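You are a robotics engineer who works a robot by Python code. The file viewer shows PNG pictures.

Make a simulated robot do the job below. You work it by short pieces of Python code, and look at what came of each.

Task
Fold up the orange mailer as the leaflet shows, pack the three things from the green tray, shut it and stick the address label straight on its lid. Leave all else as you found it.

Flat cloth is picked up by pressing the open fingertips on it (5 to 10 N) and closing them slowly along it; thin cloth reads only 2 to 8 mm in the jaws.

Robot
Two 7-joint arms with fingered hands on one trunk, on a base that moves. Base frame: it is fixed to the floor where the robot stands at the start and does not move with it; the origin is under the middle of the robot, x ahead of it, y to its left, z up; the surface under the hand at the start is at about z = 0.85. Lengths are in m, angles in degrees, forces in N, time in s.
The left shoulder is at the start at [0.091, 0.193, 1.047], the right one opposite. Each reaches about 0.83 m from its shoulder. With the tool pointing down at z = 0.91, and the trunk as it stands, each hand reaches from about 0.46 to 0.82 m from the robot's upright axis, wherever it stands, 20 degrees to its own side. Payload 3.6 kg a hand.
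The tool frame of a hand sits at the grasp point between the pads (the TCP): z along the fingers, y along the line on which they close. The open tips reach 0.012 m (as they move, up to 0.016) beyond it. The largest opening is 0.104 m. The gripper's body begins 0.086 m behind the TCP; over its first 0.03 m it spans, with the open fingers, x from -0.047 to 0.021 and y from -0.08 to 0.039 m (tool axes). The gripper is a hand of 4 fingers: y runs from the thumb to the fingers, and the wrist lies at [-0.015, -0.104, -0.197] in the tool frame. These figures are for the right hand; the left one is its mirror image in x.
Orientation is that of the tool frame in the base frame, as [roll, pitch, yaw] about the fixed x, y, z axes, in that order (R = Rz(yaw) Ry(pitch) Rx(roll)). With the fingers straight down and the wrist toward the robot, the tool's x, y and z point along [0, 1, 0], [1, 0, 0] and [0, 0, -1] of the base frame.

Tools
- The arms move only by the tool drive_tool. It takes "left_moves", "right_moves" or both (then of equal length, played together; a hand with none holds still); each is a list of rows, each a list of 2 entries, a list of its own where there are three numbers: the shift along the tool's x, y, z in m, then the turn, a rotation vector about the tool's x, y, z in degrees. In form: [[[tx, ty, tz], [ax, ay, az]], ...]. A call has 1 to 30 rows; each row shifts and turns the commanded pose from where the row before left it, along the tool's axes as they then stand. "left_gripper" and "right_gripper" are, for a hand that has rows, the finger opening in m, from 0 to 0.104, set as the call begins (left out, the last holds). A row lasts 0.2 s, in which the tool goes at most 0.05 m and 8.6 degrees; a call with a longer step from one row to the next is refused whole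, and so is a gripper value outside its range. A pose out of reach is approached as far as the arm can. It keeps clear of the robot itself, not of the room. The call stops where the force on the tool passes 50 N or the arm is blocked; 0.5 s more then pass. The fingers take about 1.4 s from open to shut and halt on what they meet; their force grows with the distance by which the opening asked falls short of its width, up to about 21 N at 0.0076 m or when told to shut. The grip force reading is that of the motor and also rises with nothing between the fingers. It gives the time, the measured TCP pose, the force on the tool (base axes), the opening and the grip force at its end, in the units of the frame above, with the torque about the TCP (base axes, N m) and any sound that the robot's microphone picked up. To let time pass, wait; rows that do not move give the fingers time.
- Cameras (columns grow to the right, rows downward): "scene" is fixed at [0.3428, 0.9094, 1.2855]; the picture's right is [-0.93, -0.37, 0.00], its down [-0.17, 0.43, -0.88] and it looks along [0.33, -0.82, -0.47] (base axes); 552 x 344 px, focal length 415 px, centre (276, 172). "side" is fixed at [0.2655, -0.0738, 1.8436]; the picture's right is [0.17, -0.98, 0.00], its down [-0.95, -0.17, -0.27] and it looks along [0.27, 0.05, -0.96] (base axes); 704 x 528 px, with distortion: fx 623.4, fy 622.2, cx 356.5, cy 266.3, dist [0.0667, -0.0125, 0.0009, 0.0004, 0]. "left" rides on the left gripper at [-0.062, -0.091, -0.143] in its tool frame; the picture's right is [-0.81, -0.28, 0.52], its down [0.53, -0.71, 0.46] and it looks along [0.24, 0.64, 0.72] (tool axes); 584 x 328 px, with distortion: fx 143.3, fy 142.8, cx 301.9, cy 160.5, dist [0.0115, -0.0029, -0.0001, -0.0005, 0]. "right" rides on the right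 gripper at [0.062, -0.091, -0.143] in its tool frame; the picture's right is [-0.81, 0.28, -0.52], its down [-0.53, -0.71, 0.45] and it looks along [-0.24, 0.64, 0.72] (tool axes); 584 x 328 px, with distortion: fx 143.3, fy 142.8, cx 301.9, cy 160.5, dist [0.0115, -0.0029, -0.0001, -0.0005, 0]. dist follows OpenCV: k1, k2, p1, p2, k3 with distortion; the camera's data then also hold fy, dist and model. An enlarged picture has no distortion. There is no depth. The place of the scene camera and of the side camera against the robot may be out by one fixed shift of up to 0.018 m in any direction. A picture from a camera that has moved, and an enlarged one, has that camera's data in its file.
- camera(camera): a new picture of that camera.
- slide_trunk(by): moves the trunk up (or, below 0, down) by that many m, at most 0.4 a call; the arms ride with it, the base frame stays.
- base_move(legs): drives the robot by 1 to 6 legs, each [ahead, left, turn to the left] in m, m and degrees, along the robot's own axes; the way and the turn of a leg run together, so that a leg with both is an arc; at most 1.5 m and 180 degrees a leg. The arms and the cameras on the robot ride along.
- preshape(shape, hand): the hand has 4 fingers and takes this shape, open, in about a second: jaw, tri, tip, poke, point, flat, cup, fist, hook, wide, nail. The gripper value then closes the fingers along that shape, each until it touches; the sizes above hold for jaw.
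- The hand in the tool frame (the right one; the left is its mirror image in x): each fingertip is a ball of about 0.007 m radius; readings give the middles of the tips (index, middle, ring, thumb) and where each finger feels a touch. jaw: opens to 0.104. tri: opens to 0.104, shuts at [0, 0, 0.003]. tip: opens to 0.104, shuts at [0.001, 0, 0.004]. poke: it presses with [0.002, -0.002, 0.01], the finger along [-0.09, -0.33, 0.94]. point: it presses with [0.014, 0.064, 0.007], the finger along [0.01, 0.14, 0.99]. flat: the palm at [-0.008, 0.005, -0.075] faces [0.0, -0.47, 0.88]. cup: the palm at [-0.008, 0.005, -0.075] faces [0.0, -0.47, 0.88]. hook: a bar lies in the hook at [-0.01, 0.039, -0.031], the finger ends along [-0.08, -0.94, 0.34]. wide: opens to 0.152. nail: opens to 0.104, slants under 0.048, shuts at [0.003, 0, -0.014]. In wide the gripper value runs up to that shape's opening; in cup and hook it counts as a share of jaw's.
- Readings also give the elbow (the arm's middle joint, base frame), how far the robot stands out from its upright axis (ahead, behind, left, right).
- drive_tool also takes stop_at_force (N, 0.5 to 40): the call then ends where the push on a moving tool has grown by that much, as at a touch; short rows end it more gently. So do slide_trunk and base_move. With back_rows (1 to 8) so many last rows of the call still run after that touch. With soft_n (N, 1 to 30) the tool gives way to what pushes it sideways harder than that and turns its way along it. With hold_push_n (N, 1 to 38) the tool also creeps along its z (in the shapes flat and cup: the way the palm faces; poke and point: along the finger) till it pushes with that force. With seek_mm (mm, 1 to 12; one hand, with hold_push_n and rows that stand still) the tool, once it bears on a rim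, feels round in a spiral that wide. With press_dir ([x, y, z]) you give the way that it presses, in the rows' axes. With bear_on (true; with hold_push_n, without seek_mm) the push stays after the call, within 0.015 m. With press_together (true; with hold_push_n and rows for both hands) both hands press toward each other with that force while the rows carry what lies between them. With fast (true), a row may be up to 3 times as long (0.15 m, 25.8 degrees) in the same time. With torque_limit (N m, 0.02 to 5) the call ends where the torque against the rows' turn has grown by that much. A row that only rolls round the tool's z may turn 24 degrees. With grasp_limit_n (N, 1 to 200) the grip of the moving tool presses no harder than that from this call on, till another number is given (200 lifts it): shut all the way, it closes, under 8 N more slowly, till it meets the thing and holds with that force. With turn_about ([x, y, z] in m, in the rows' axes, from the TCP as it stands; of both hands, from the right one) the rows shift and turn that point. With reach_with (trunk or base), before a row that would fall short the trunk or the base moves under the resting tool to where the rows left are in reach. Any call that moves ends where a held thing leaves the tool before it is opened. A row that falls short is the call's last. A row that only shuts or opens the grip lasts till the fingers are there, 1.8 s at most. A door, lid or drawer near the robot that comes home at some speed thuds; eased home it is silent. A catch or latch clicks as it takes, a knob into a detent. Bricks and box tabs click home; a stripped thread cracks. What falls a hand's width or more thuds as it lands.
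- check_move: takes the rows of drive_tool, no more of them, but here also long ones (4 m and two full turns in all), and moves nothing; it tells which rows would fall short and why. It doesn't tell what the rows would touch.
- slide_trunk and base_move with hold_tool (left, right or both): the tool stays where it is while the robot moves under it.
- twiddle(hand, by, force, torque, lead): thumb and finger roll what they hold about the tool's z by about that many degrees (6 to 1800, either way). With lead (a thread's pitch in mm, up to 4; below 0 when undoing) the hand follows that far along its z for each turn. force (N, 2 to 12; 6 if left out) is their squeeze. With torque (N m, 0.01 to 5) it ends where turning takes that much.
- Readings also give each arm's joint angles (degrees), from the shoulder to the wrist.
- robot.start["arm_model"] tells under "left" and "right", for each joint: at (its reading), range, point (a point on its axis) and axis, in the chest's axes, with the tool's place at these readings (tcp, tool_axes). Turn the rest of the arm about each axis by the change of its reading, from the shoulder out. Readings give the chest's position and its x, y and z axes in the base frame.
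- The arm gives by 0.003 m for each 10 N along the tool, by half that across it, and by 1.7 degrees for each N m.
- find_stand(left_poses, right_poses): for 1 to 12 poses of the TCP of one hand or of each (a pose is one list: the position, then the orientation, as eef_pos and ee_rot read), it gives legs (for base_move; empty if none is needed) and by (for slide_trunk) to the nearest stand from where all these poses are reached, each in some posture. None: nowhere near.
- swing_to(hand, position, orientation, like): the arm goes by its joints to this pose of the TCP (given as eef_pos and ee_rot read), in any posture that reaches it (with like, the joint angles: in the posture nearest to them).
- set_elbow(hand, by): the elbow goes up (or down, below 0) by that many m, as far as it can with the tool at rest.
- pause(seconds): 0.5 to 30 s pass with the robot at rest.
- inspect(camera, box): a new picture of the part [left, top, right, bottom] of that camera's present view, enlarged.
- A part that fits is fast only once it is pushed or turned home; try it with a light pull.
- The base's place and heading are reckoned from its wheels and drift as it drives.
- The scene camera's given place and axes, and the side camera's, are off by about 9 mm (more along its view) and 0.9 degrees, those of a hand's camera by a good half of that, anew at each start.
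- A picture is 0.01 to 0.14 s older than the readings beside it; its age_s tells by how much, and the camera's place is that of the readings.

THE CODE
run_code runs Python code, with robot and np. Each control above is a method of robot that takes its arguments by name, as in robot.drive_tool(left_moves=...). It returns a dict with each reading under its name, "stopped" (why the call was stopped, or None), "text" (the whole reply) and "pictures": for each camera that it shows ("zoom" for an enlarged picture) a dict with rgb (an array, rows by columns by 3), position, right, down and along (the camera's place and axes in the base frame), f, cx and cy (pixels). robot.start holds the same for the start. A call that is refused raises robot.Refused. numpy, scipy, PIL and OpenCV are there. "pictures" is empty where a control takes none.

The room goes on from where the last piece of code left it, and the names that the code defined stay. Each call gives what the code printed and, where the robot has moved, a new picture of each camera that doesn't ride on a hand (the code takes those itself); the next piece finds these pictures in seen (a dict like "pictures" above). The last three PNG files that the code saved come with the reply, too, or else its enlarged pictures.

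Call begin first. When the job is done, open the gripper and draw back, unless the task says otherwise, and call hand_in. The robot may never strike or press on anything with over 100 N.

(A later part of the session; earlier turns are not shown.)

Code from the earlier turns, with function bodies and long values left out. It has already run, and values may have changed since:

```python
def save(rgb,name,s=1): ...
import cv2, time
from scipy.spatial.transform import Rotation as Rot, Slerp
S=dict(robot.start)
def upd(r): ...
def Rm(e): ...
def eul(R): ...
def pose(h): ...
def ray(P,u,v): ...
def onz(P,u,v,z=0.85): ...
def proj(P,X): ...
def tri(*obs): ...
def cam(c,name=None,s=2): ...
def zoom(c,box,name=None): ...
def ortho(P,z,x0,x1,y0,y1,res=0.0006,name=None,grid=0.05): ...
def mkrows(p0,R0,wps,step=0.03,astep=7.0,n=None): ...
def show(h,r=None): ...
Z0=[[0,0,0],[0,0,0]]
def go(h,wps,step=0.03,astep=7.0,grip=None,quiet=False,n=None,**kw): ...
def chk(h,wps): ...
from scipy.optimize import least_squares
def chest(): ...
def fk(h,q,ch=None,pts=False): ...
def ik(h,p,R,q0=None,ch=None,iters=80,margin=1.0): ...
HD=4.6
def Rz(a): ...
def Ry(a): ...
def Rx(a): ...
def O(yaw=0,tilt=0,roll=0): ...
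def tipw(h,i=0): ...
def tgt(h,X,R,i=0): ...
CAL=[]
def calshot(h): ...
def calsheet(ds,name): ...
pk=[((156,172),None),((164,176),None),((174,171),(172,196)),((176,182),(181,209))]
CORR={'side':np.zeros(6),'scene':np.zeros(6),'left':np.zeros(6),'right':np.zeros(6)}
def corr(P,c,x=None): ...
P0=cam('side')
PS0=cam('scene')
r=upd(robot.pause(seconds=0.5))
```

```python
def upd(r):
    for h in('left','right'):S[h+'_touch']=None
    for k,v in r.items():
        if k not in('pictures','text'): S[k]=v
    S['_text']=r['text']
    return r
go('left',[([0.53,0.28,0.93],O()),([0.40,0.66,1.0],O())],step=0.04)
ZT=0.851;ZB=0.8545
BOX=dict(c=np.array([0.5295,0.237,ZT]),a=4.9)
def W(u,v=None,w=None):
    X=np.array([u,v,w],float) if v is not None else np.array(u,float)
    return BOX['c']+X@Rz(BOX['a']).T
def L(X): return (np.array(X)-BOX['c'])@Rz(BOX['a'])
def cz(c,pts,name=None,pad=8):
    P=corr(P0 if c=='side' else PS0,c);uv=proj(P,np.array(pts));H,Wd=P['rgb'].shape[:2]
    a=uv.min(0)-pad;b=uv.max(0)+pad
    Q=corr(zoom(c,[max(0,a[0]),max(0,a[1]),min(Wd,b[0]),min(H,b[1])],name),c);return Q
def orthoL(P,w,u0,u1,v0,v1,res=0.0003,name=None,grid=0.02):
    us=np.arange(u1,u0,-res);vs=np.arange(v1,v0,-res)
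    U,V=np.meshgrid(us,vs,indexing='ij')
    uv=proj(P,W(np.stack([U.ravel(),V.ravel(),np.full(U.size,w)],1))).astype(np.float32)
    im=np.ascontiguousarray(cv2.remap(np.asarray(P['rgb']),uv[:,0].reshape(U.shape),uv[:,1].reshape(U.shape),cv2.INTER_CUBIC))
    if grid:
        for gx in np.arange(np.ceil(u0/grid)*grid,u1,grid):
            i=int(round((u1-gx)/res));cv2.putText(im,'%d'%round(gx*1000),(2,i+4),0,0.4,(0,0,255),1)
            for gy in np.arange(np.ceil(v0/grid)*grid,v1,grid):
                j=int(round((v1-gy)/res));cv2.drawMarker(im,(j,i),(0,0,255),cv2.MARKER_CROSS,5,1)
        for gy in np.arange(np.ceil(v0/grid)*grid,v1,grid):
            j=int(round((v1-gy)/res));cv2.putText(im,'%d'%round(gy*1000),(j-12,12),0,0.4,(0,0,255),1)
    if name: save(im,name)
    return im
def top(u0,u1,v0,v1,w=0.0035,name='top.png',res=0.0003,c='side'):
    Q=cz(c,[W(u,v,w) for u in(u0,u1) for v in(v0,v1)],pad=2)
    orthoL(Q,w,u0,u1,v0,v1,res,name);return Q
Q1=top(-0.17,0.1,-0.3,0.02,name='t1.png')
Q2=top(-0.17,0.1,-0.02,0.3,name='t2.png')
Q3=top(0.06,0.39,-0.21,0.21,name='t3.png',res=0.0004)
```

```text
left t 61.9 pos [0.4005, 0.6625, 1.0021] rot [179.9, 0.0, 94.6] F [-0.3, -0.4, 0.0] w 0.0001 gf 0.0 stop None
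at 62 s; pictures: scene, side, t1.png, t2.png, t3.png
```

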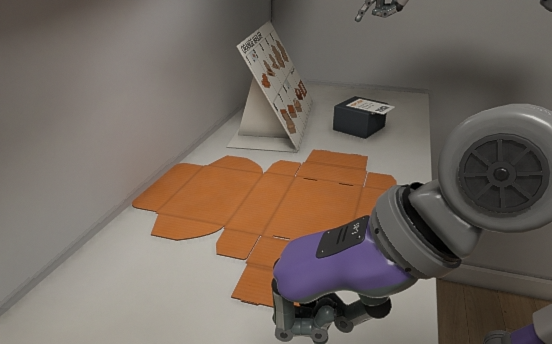

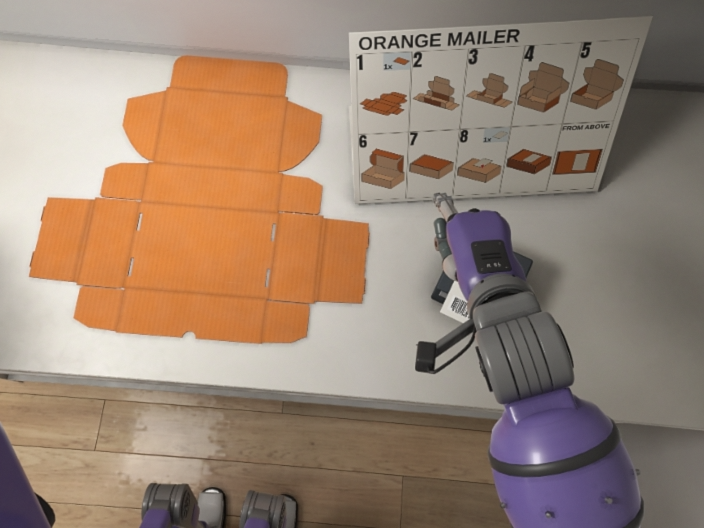

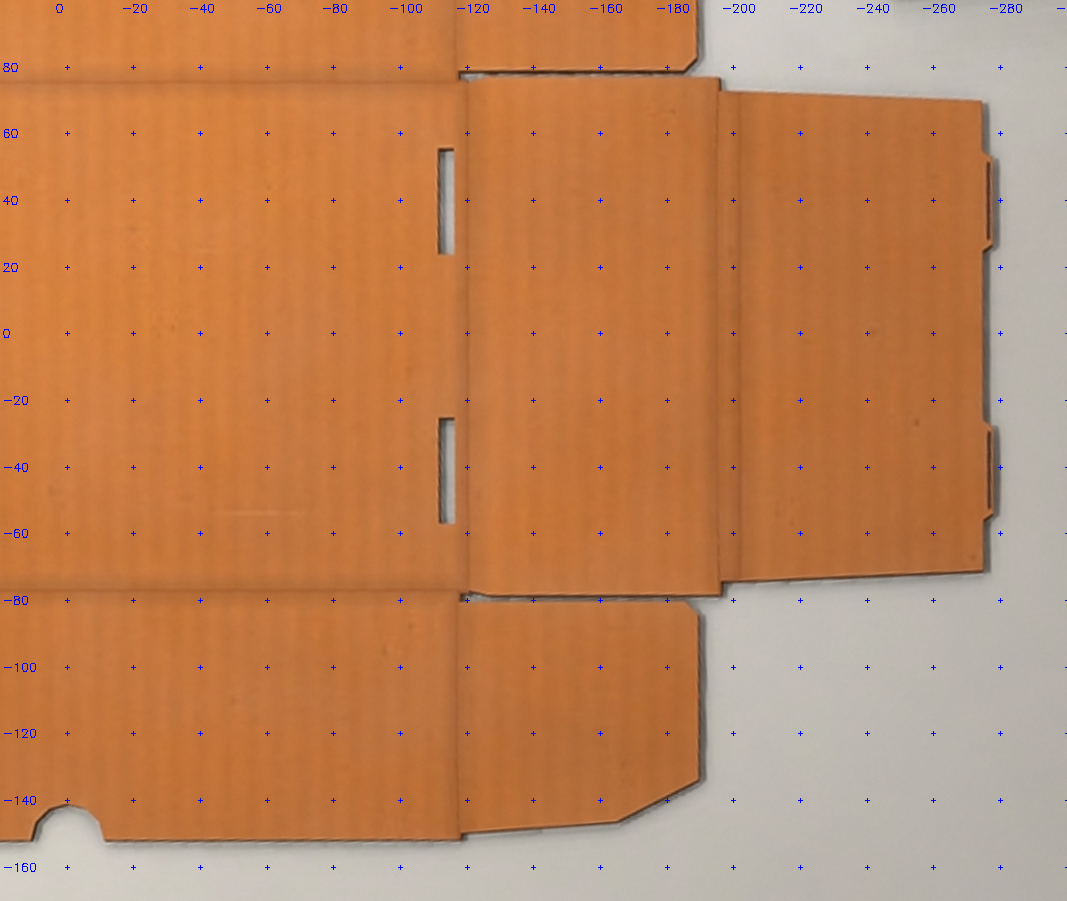

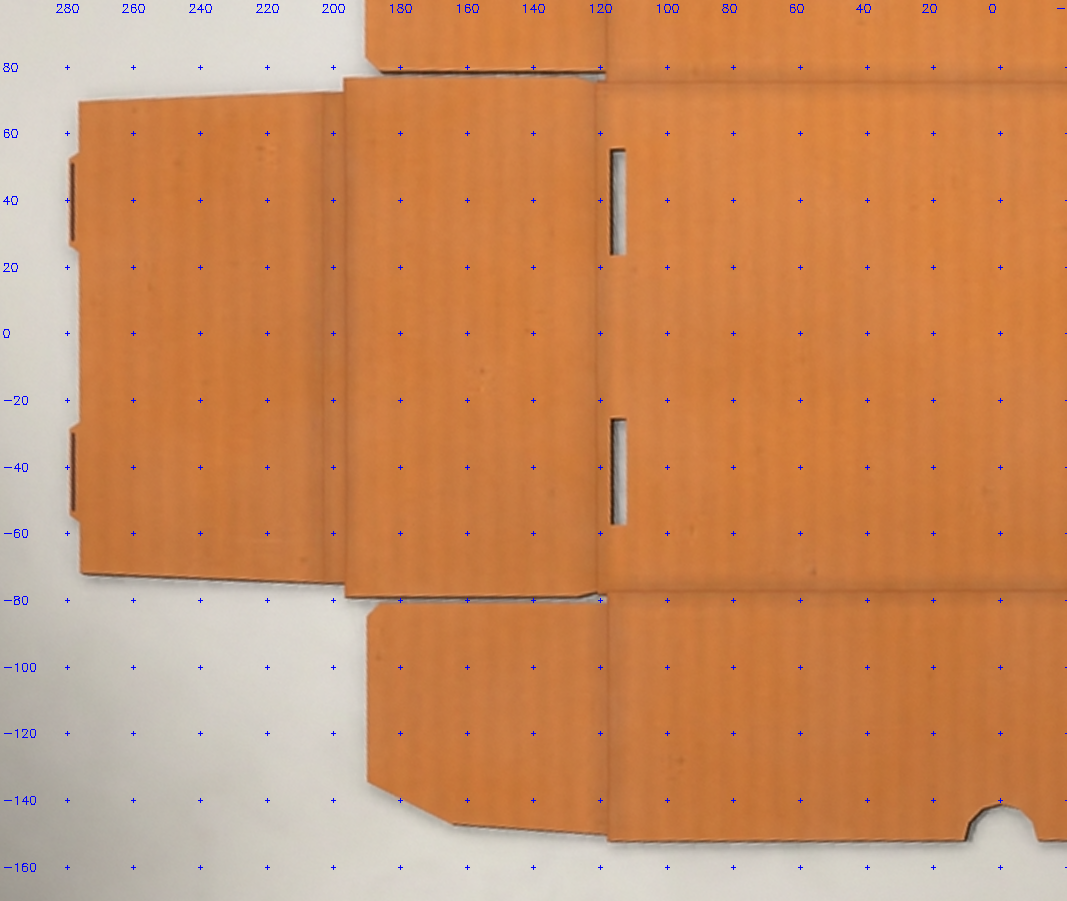

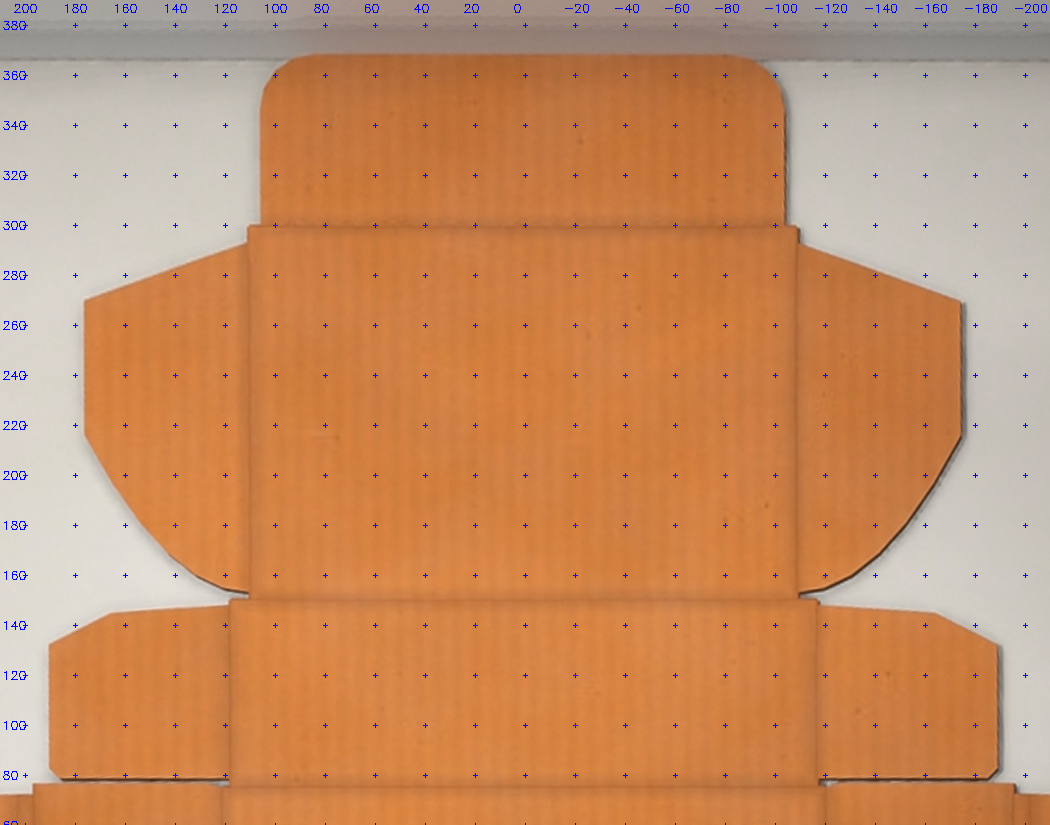

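```python
BOX['c']=W(-0.0007,0.0003,0)
upd(robot.preshape(shape='nail',hand='left'))
cs=corr(PS0,'scene')
go('left',[([0.46,0.62,1.10],O(17-HD))],step=0.04)
def handview(h,w=0.075,c='scene',res=0.0003,y0=-0.09,y1=0.1,z0=-0.13,z1=0.03,x=0.0):
    p,R=pose(h)
    Q=cz(c,[p+R@np.array([x,y,z]) for y in(y0,y1) for z in(z0,z1)],pad=2)
    ys=np.arange(y1,y0,-res);zs=np.arange(z0,z1,res);Z,Y=np.meshgrid(zs,ys,indexing='ij')
    uv=proj(Q,p+np.stack([np.full(Y.size,x),Y.ravel(),Z.ravel()],1)@R.T).astype(np.float32)
    im=np.ascontiguousarray(cv2.remap(np.asarray(Q['rgb']),uv[:,0].reshape(Y.shape),uv[:,1].reshape(Y.shape),cv2.INTER_CUBIC))
    im=np.clip(255*(im/255.)**0.6,0,255).astype(np.uint8)
    for gz in np.arange(np.ceil(z0/0.02)*0.02,z1,0.02):
        i=int(round((gz-z0)/res));cv2.putText(im,'%d'%round(gz*1000),(2,i+4),0,0.4,(0,0,255),1)
        for gy in np.arange(np.ceil(y0/0.02)*0.02,y1,0.02):
            j=int(round((y1-gy)/res));cv2.drawMarker(im,(j,i),(0,0,255),cv2.MARKER_CROSS,5,1);cv2.putText(im,'%d'%round(gy*1000),(j-10,12),0,0.4,(0,0,255),1)
    for t in S[h+'_fingertips']:
        u=proj(Q,p+R@np.array(t))[0];o,wv=ray(Q,*u);o=R.T@(o-p);wv=R.T@wv;X=o+wv*(x-o[0])/wv[0]
        cv2.circle(im,(int((y1-X[1])/res),int((X[2]-z0)/res)),3,(255,0,0),-1)
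    return im
# roll the hand so that the scene camera looks along the tool's x
p,R=pose('left');d=p-cs['position'];d/=np.linalg.norm(d);print(R.T@d)
xa=-d;ya=R[:,1]-xa*(R[:,1]@xa);ya/=np.linalg.norm(ya);Rv=np.stack([xa,ya,np.cross(xa,ya)],1)
print(chk('left',[(p,Rv)])['text'].split('\n')[0])
go('left',[(p,Rv)]);print(S['left_elbow'])
ims=[]
for g in(0.1,0.045,0.03,0.0):
    upd(robot.drive_tool(left_moves=[Z0]*3,left_gripper=g));print(g,S['left_fingertips'],S['left_gripper_width'])
    ims.append(handview('left'))
save(np.vstack([np.hstack(ims[:2]),np.hstack(ims[2:])]),'nail.png')
```

```text
left t 64.2 pos [0.4594, 0.6183, 1.0998] rot [179.9, 0.0, 106.9] F [0.3, 0.6, 0.3] w 0.0948 gf 0.1 stop None
[-0.8366  0.0822  0.5415]
every row is in reach
left t 66.0 pos [0.4601, 0.6184, 1.1002] rot [176.8, -32.6, 112.6] F [-0.2, -0.3, 0.0] w 0.0951 gf 0.0 stop None
[0.1917, 0.6628, 1.1425]
0.1 [[-0.0002, 0.0572, 0.003], [0.0092, -0.0044, -0.047], [0.0252, -0.0067, -0.0545], [0.0, -0.0582, 0.0026]] 0.0977
0.045 [[-0.0012, 0.0289, -0.0145], [0.0092, -0.0044, -0.047], [0.0252, -0.0067, -0.0545], [-0.001, -0.0306, -0.0153]] 0.0444
0.03 [[-0.002, 0.0212, -0.0136], [0.0092, -0.0044, -0.047], [0.0252, -0.0067, -0.0545], [-0.0014, -0.0232, -0.0142]] 0.0303
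0.0 [[-0.0049, 0.0032, -0.0136], [0.0092, -0.0045, -0.0523], [0.0243, -0.0071, -0.0588], [-0.0018, -0.0064, -0.0143]] 0.0001
at 72 s; pictures: scene, side, nail.png
```

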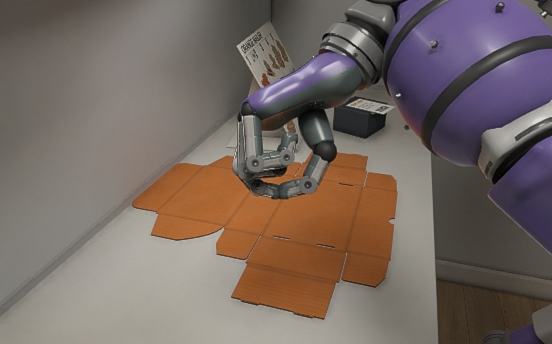

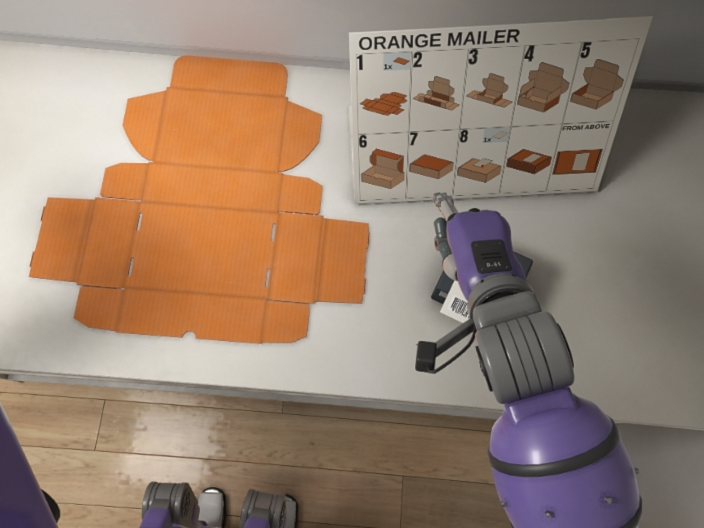

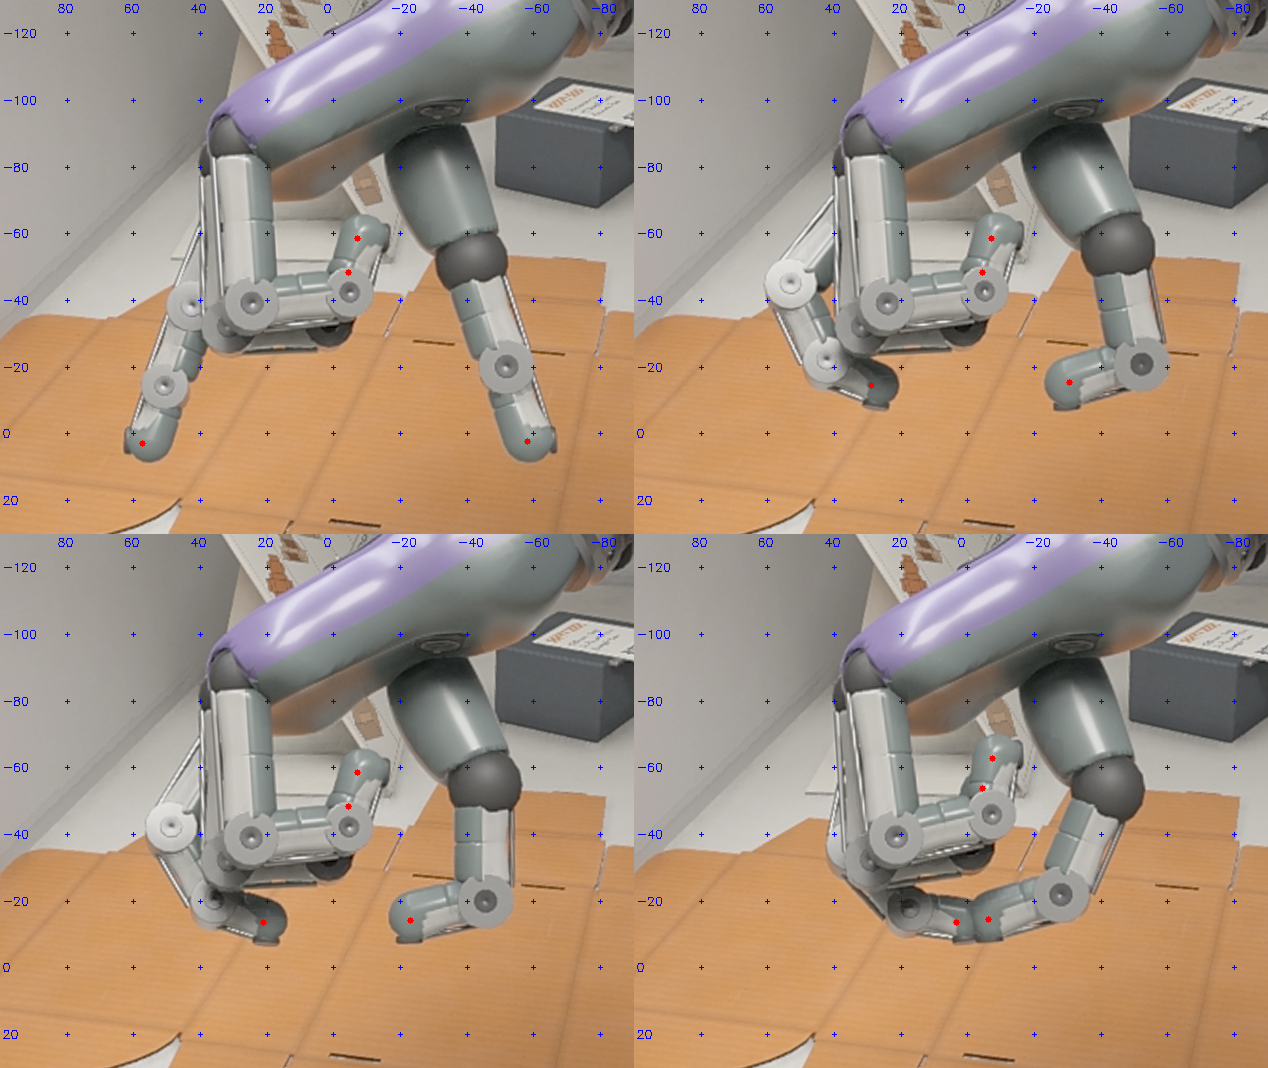

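```python
go('left',[([0.35,0.68,1.25],O(0,10))],step=0.04)
ims=[]
for reg in [(-0.16,0.0,0.1,0.29),(0.04,0.2,0.1,0.29)]:
    row=[]
    for c in('side','scene'):
        Q=cz(c,[W(u,v,0.0035) for u in reg[:2] for v in reg[2:]],pad=2);row.append(orthoL(Q,0.0035,*reg,0.0003))
    ims.append(np.hstack(row))
save(np.vstack(ims),'cmp.png')
ims=[]
for reg in [(0.2,0.38,0.0,0.19),(-0.16,0.0,-0.29,-0.1)]:
    row=[]
    for c in('side','scene'):
        Q=cz(c,[W(u,v,0.0035) for u in reg[:2] for v in reg[2:]],pad=2);row.append(orthoL(Q,0.0035,*reg,0.0003))
    ims.append(np.hstack(row))
wd=min(i.shape[1] for i in ims)
save(np.vstack([i[:,:wd] for i in ims]),'cmp2.png')
```

```text
left t 74.3 pos [0.3504, 0.6796, 1.252] rot [170.0, 0.0, 94.7] F [0.4, -1.2, 0.1] w 0.0001 gf 20.6 stop None
at 74 s; pictures: scene, side, cmp.png, cmp2.png
```

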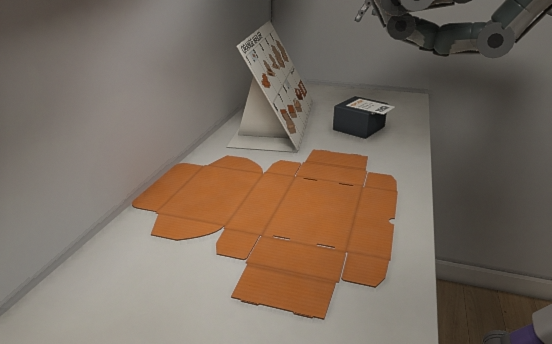

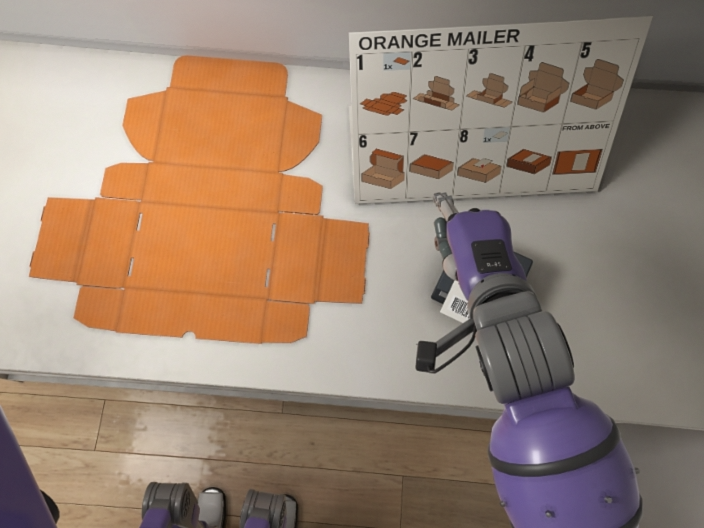

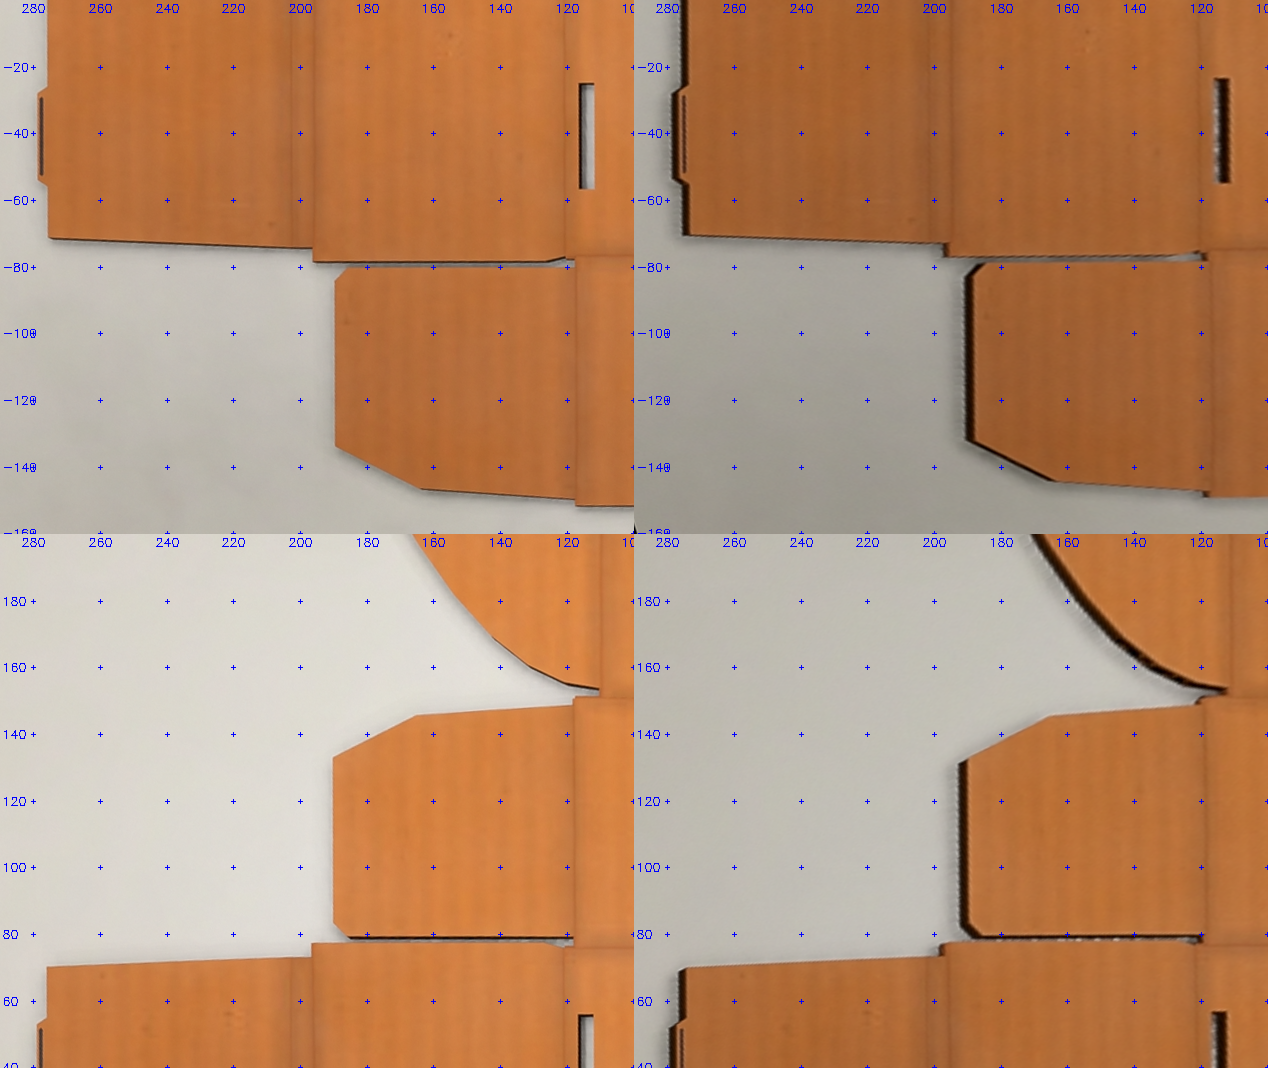

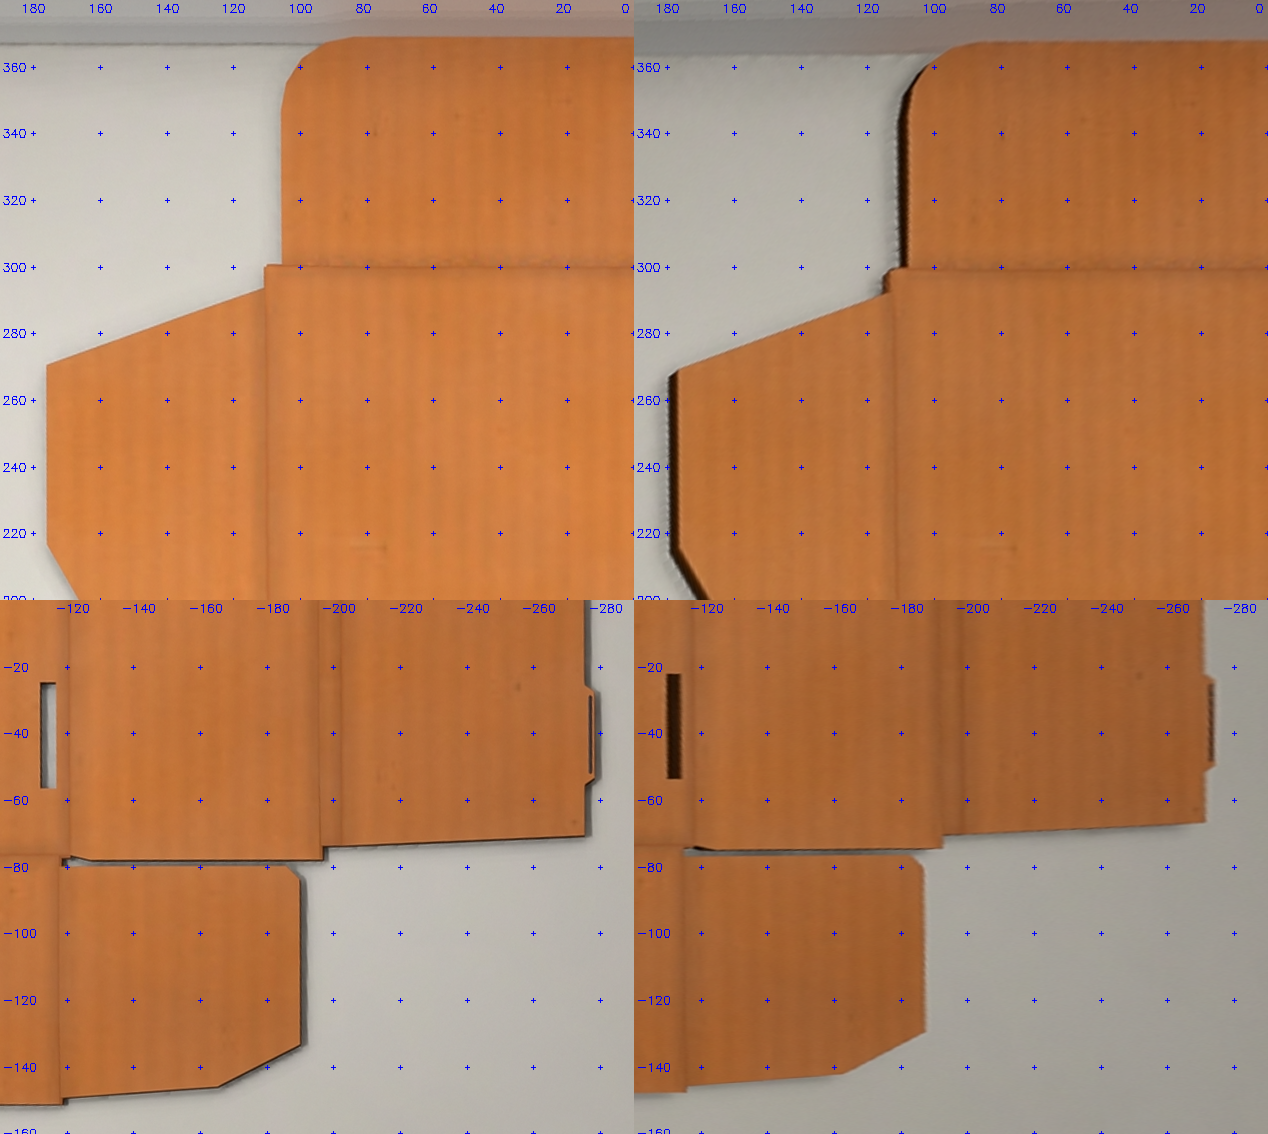

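```python
go('left',[([0.46,0.62,1.10],Rv)],step=0.04,grip=0.1)
ims=[];SH={}
for sh,g in [('point',None),('poke',None),('hook',None),('flat',None),('jaw',0.104),('jaw',0.03),('jaw',0.0),('tip',0.02)]:
    upd(robot.preshape(shape=sh,hand='left'))
    if g is not None: upd(robot.drive_tool(left_moves=[Z0]*3,left_gripper=g))
    upd(robot.pause(seconds=0.5))
    print(sh,g,S['left_fingertips'],S['left_gripper_width']);SH[(sh,g)]=S['left_fingertips']
    im=handview('left',y0=-0.08,y1=0.115,res=0.00033);cv2.putText(im,sh,(30,40),0,0.8,(255,255,0),2);ims.append(im)
save(np.vstack([np.hstack(ims[:2]),np.hstack(ims[2:4])]),'sh1.png')
save(np.vstack([np.hstack(ims[4:6]),np.hstack(ims[6:])]),'sh2.png')
```

```text
left t 75.9 pos [0.4593, 0.6225, 1.0974] rot [177.0, -33.0, 112.7] F [0.2, 0.1, -1.5] w 0.0957 gf 0.1 stop None
point None [[-0.0146, 0.0624, 0.0002], [0.0102, -0.0073, -0.0571], [0.025, -0.0098, -0.0631], [-0.0176, 0.0315, -0.0266]] 0.0
poke None [[-0.0028, -0.0012, 0.0025], [0.0094, -0.004, -0.0469], [0.0248, -0.0066, -0.0546], [-0.006, -0.0026, -0.0413]] 0.0
hook None [[-0.0078, 0.0334, -0.0163], [0.011, 0.0369, -0.0094], [0.0281, 0.0305, -0.015], [-0.0486, 0.0485, -0.042]] 0.04
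flat None [[-0.0121, 0.0966, -0.0239], [0.0106, 0.1054, -0.0202], [0.0323, 0.0956, -0.0244], [-0.0404, 0.0564, -0.047]] 0.0001
jaw 0.104 [[-0.0066, 0.058, 0.0031], [0.0104, 0.0591, 0.0031], [0.0272, 0.0598, -0.0004], [0.0001, -0.0591, 0.0023]] 0.0996
jaw 0.03 [[-0.0061, 0.0213, 0.004], [0.0104, 0.0222, 0.0039], [0.0271, 0.0233, 0.0006], [-0.0006, -0.023, 0.0024]] 0.0309
jaw 0.0 [[-0.0066, 0.0212, 0.0042], [0.0109, 0.0044, 0.0035], [0.0284, 0.004, 0.0003], [-0.002, -0.0036, 0.0029]] 0.0029
tip 0.02 [[0.0002, 0.0159, 0.0039], [0.0092, -0.0045, -0.047], [0.0257, -0.0067, -0.0553], [0.0001, -0.0174, 0.0033]] 0.0165
at 101 s; pictures: scene, side, sh1.png, sh2.png
```

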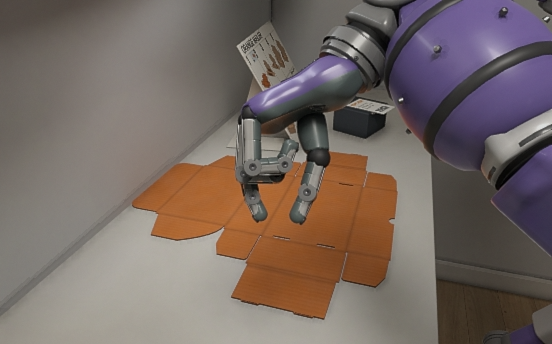

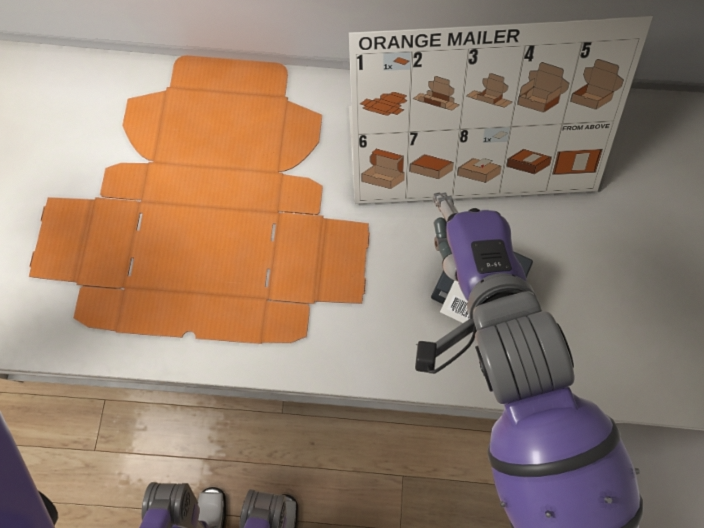

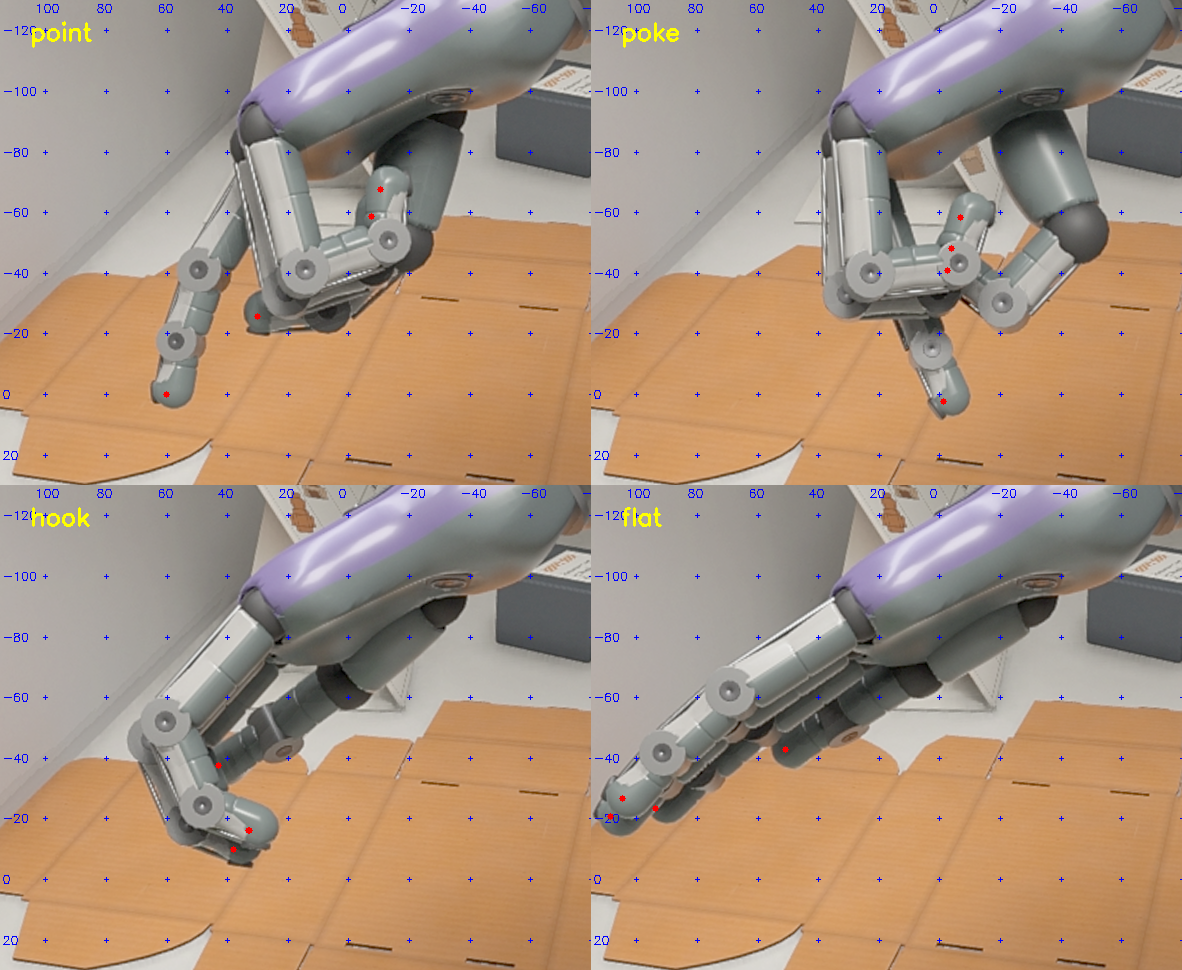

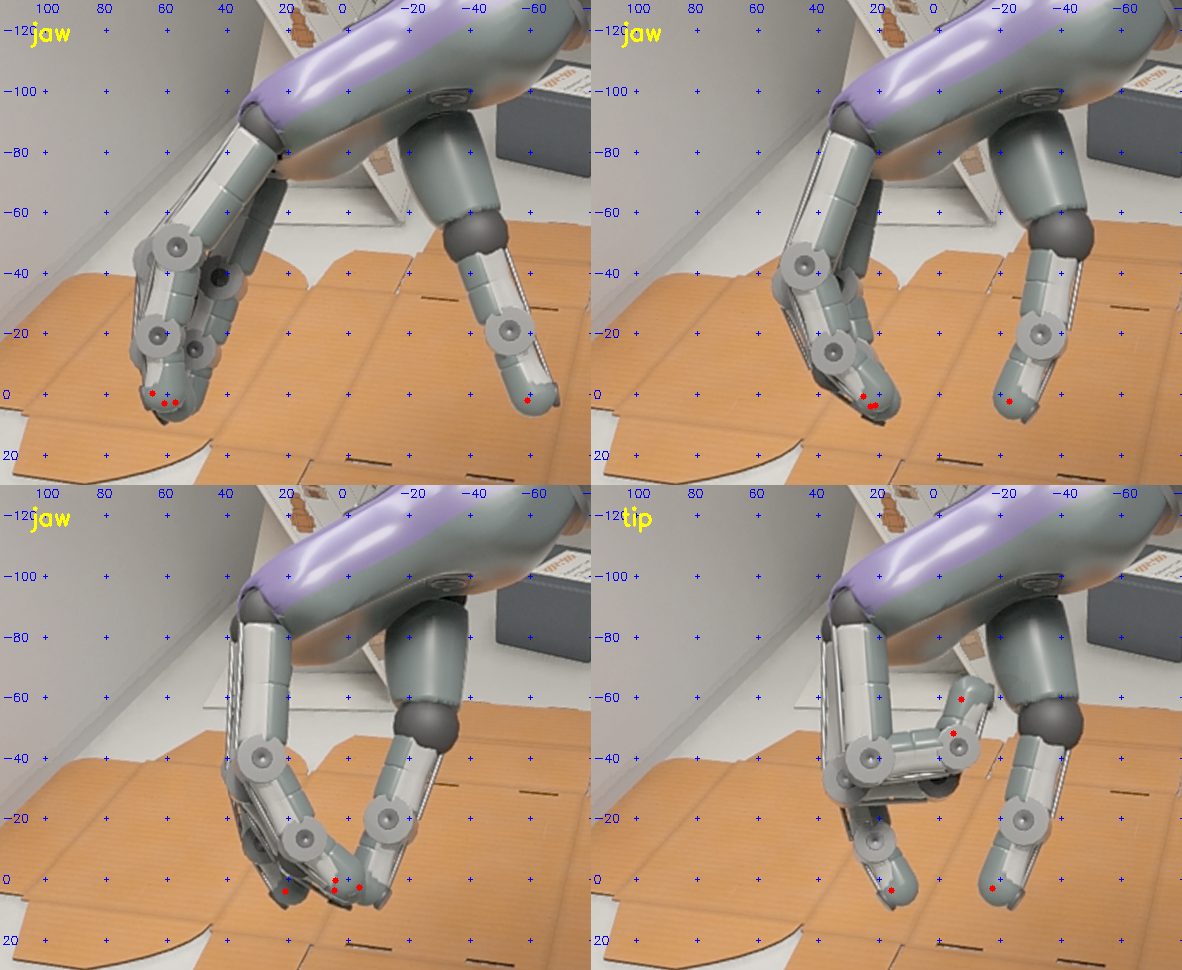

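```python
# --- refine fixed cameras with common points on the blank
prs=[((-71.4,275.3),(-70.5,273.5)),((-133.8,189.2),(-131.4,188)),((133.4,190.1),(132.2,190.1)),((270.5,175.9),(269,176.5)),((-70.8,-275.2),(-66.6,-271.3)),((-133.5,-190.3),(-129.3,-187.6)),((300.5,110),(299,112.3))]
A_=corr(P0,'side');B_=corr(PS0,'scene')
UV=[(proj(A_,W(a[0]/1e3,a[1]/1e3,0.0035))[0],proj(B_,W(b[0]/1e3,b[1]/1e3,0.0035))[0]) for a,b in prs]
def res(x):
    o=[]
    for c,xx in(('side',x[:6]),('scene',x[6:])):
        for d in CAL:
            if d[c+'_uv'] is None: continue
            Q=corr(d[c],c,xx);o+=list((proj(Q,d['X'])[0]-d[c+'_uv'])/Q['f']*np.linalg.norm(d['X']-Q['position'])/0.001)
    A=corr(P0,'side',x[:6]);B=corr(PS0,'scene',x[6:])
    for a,b in UV:o+=list((onz(A,*a,0.853)-onz(B,*b,0.853))[:2]/0.0006)
    return np.r_[o,x/0.02]
s=least_squares(res,np.r_[CORR['side'],CORR['scene']]);print(s.x,np.round(s.fun,1))
pts=[W(u,v,0.0035) for u,v in[(0,0),(0,0.275),(0,-0.275),(0.3,0)]];uv=proj(A_,np.array(pts))
CORR['side'],CORR['scene']=s.x[:6],s.x[6:]
n=np.array([onz(corr(P0,'side'),*u,0.853) for u in uv]);print(n,np.linalg.norm(n[1]-n[2]))
ZT=0.850
BOX['c']=np.r_[n[0][:2],ZT];d=n[1]-n[2];BOX['a']=np.degrees(np.arctan2(d[1],d[0]))-90;print(BOX)
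SC=np.linalg.norm(n[1]-n[2])/0.55
def mm(p): return np.array(p,float)/1000*SC
PAN={}
def addp(n,par,o,d,poly): PAN[n]=dict(par=par,o=mm(o),d=np.array(d,float),poly=mm(poly))
addp('base',None,(0,0),(1,0),[(-76.3,-120.8),(76.3,-120.8),(76.3,120.8),(-76.3,120.8)])
addp('F','base',(-76.3,0),(-1,0),[(-76.3,-117.7),(-151.3,-117.7),(-151.3,117.7),(-76.3,117.7)])
addp('B','base',(76.3,0),(1,0),[(76.3,-117.7),(150.9,-117.7),(150.9,117.7),(76.3,117.7)])
addp('lid','B',(150.9,0),(1,0),[(150.9,-110),(300.3,-110),(300.3,110),(150.9,110)])
addp('tuck','lid',(300.3,0),(1,0),[(300.3,-104.7),(348,-104.7),(362,-99),(369,-84),(369,84),(362,99),(348,104.7),(300.3,104.7)])
for s_,g in(('L',1),('R',-1)):
    addp('eF'+s_,'F',(0,g*117.7),(0,g),[(-79.5,g*117.7),(-149.3,g*117.7),(-146.3,g*164),(-133.5,g*189.7),(-83,g*189.7),(-79.5,g*185.5)])
    addp('eB'+s_,'B',(0,g*117.7),(0,g),[(79.5,g*117.7),(149.0,g*117.7),(146,g*164),(133.4,g*189.7),(83,g*189.7),(79.5,g*185.5)])
    addp('S'+s_,'base',(0,g*120.8),(0,g),[(-78,g*120.8),(78,g*120.8),(78,g*196),(-78,g*196)])
    addp('T'+s_,'S'+s_,(0,g*196),(0,g),[(-73.7,g*196),(73.7,g*196),(73.5,g*202.6),(-73.5,g*202.6)])
    addp('I'+s_,'T'+s_,(0,g*202.6),(0,g),[(-73.5,g*202.6),(73.5,g*202.6),(70.6,g*275.3),(-70.6,g*275.3)])
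    addp('w'+s_,'lid',(0,g*110),(0,g),[(153.5,g*110),(293.7,g*110),(270.3,g*175.2),(216.5,g*175.2),(190,g*159),(169,g*142),(160,g*131),(155,g*120)])
ANG={k:0. for k in PAN}
WH=0.0015
def ptf(n,ang=None):
    ang=ang or ANG;p=PAN[n]
    if p['par'] is None: return np.eye(3),np.array([0,0,WH])
    R,t=ptf(p['par'],ang);d=np.r_[p['d'],0];o=np.r_[p['o'],0]
    Ri=Rot.from_rotvec(np.cross(d,[0,0,1])*np.radians(ang[n])).as_matrix()
    return R@Ri,R@(o-Ri@o)+t
def pp(n,u,v,off=0,ang=None):
    R,t=ptf(n,ang);return R@np.array([u,v,off])+t
def ppoly(n,ang=None,off=0):
    R,t=ptf(n,ang);q=PAN[n]['poly'];return np.c_[q,np.full(len(q),off)]@R.T+t
def A(**k): a=dict(ANG);a.update(k);return a
def overlay(Q,name=None,ang=None,s=1,col=(0,255,255),gam=0.75):
    im=np.clip(255*(np.asarray(Q['rgb'])/255.)**gam,0,255).astype(np.uint8)
    if s!=1: im=cv2.resize(im,None,fx=s,fy=s,interpolation=cv2.INTER_CUBIC)
    if col is not None:
      for n in PAN:
        q=W(ppoly(n,ang));q=np.vstack([np.linspace(q[i],q[(i+1)%len(q)],5) for i in range(len(q))])
        if (((q-Q['position'])@Q['along'])<0.01).any(): continue
        uv=(proj(Q,q)+0.5)*s-0.5
        if np.abs(uv).max()>1e4: continue
        cv2.polylines(im,[np.round(uv*8).astype(np.int32)],True,col,1,cv2.LINE_AA,3)
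    if name: save(im,name)
    return im
def look(reg=(-0.17,0.2,-0.29,0.29,0,0.1),cams=('side','scene'),name='look.png',ov=True,s=1):
    ims=[]
    for c in cams:
        Q=cz(c,[W(u,v,w) for u in reg[:2] for v in reg[2:4] for w in reg[4:]],pad=0);LK[c]=Q
        ims.append(overlay(Q,s=s*(1 if c=='side' else 1.3),col=(0,255,255) if ov else None))
    H=max(i.shape[0] for i in ims)
    save(np.hstack([np.pad(i,((0,H-i.shape[0]),(0,0),(0,0))) for i in ims]),name)
LK={}
go('left',[([0.42,0.64,1.2],O(0,10))],step=0.04,grip=0.1)
look((-0.16,0.37,-0.28,0.28,0,0.01))
```

```text
[-0.007   0.001   0.0151  0.0017 -0.0073 -0.0015 -0.0046  0.0088  0.0224  0.0011  0.0011  0.0138] [-1.3 -1.5 -0.1  0.4 -0.6 -0.2 -1.3  0.8  1.8  0.7  0.1  0.7  1.1  0.1  0.   0.1  0.5 -1.2  1.   0.7 -1.  -0.3  1.4  0.6 -1.7  0.5 -1.1 -0.4 -0.2  0.  -0.8
  0.   0.9  0.4 -0.3  0.7 -0.3 -0.2 -0.2  0.1  0.1 -0.9 -0.4  0.1  0.8  0.1 -0.4 -0.1 -0.2  0.4  1.1  0.1  0.1  0.7]
[[ 0.5298  0.2376  0.853 ]
 [ 0.5059  0.5111  0.853 ]
 [ 0.5536 -0.0361  0.853 ]
 [ 0.8286  0.2636  0.853 ]] 0.5492292255994041
{'c': array([0.5298, 0.2376, 0.85  ]), 'a': np.float64(4.978389418210625)}
left t 102.5 pos [0.423, 0.6358, 1.2019] rot [169.9, -0.1, 94.5] F [0.2, -0.1, 0.0] w 0.095 gf 0.0 stop None
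at 102 s; pictures: scene, side, look.png
```

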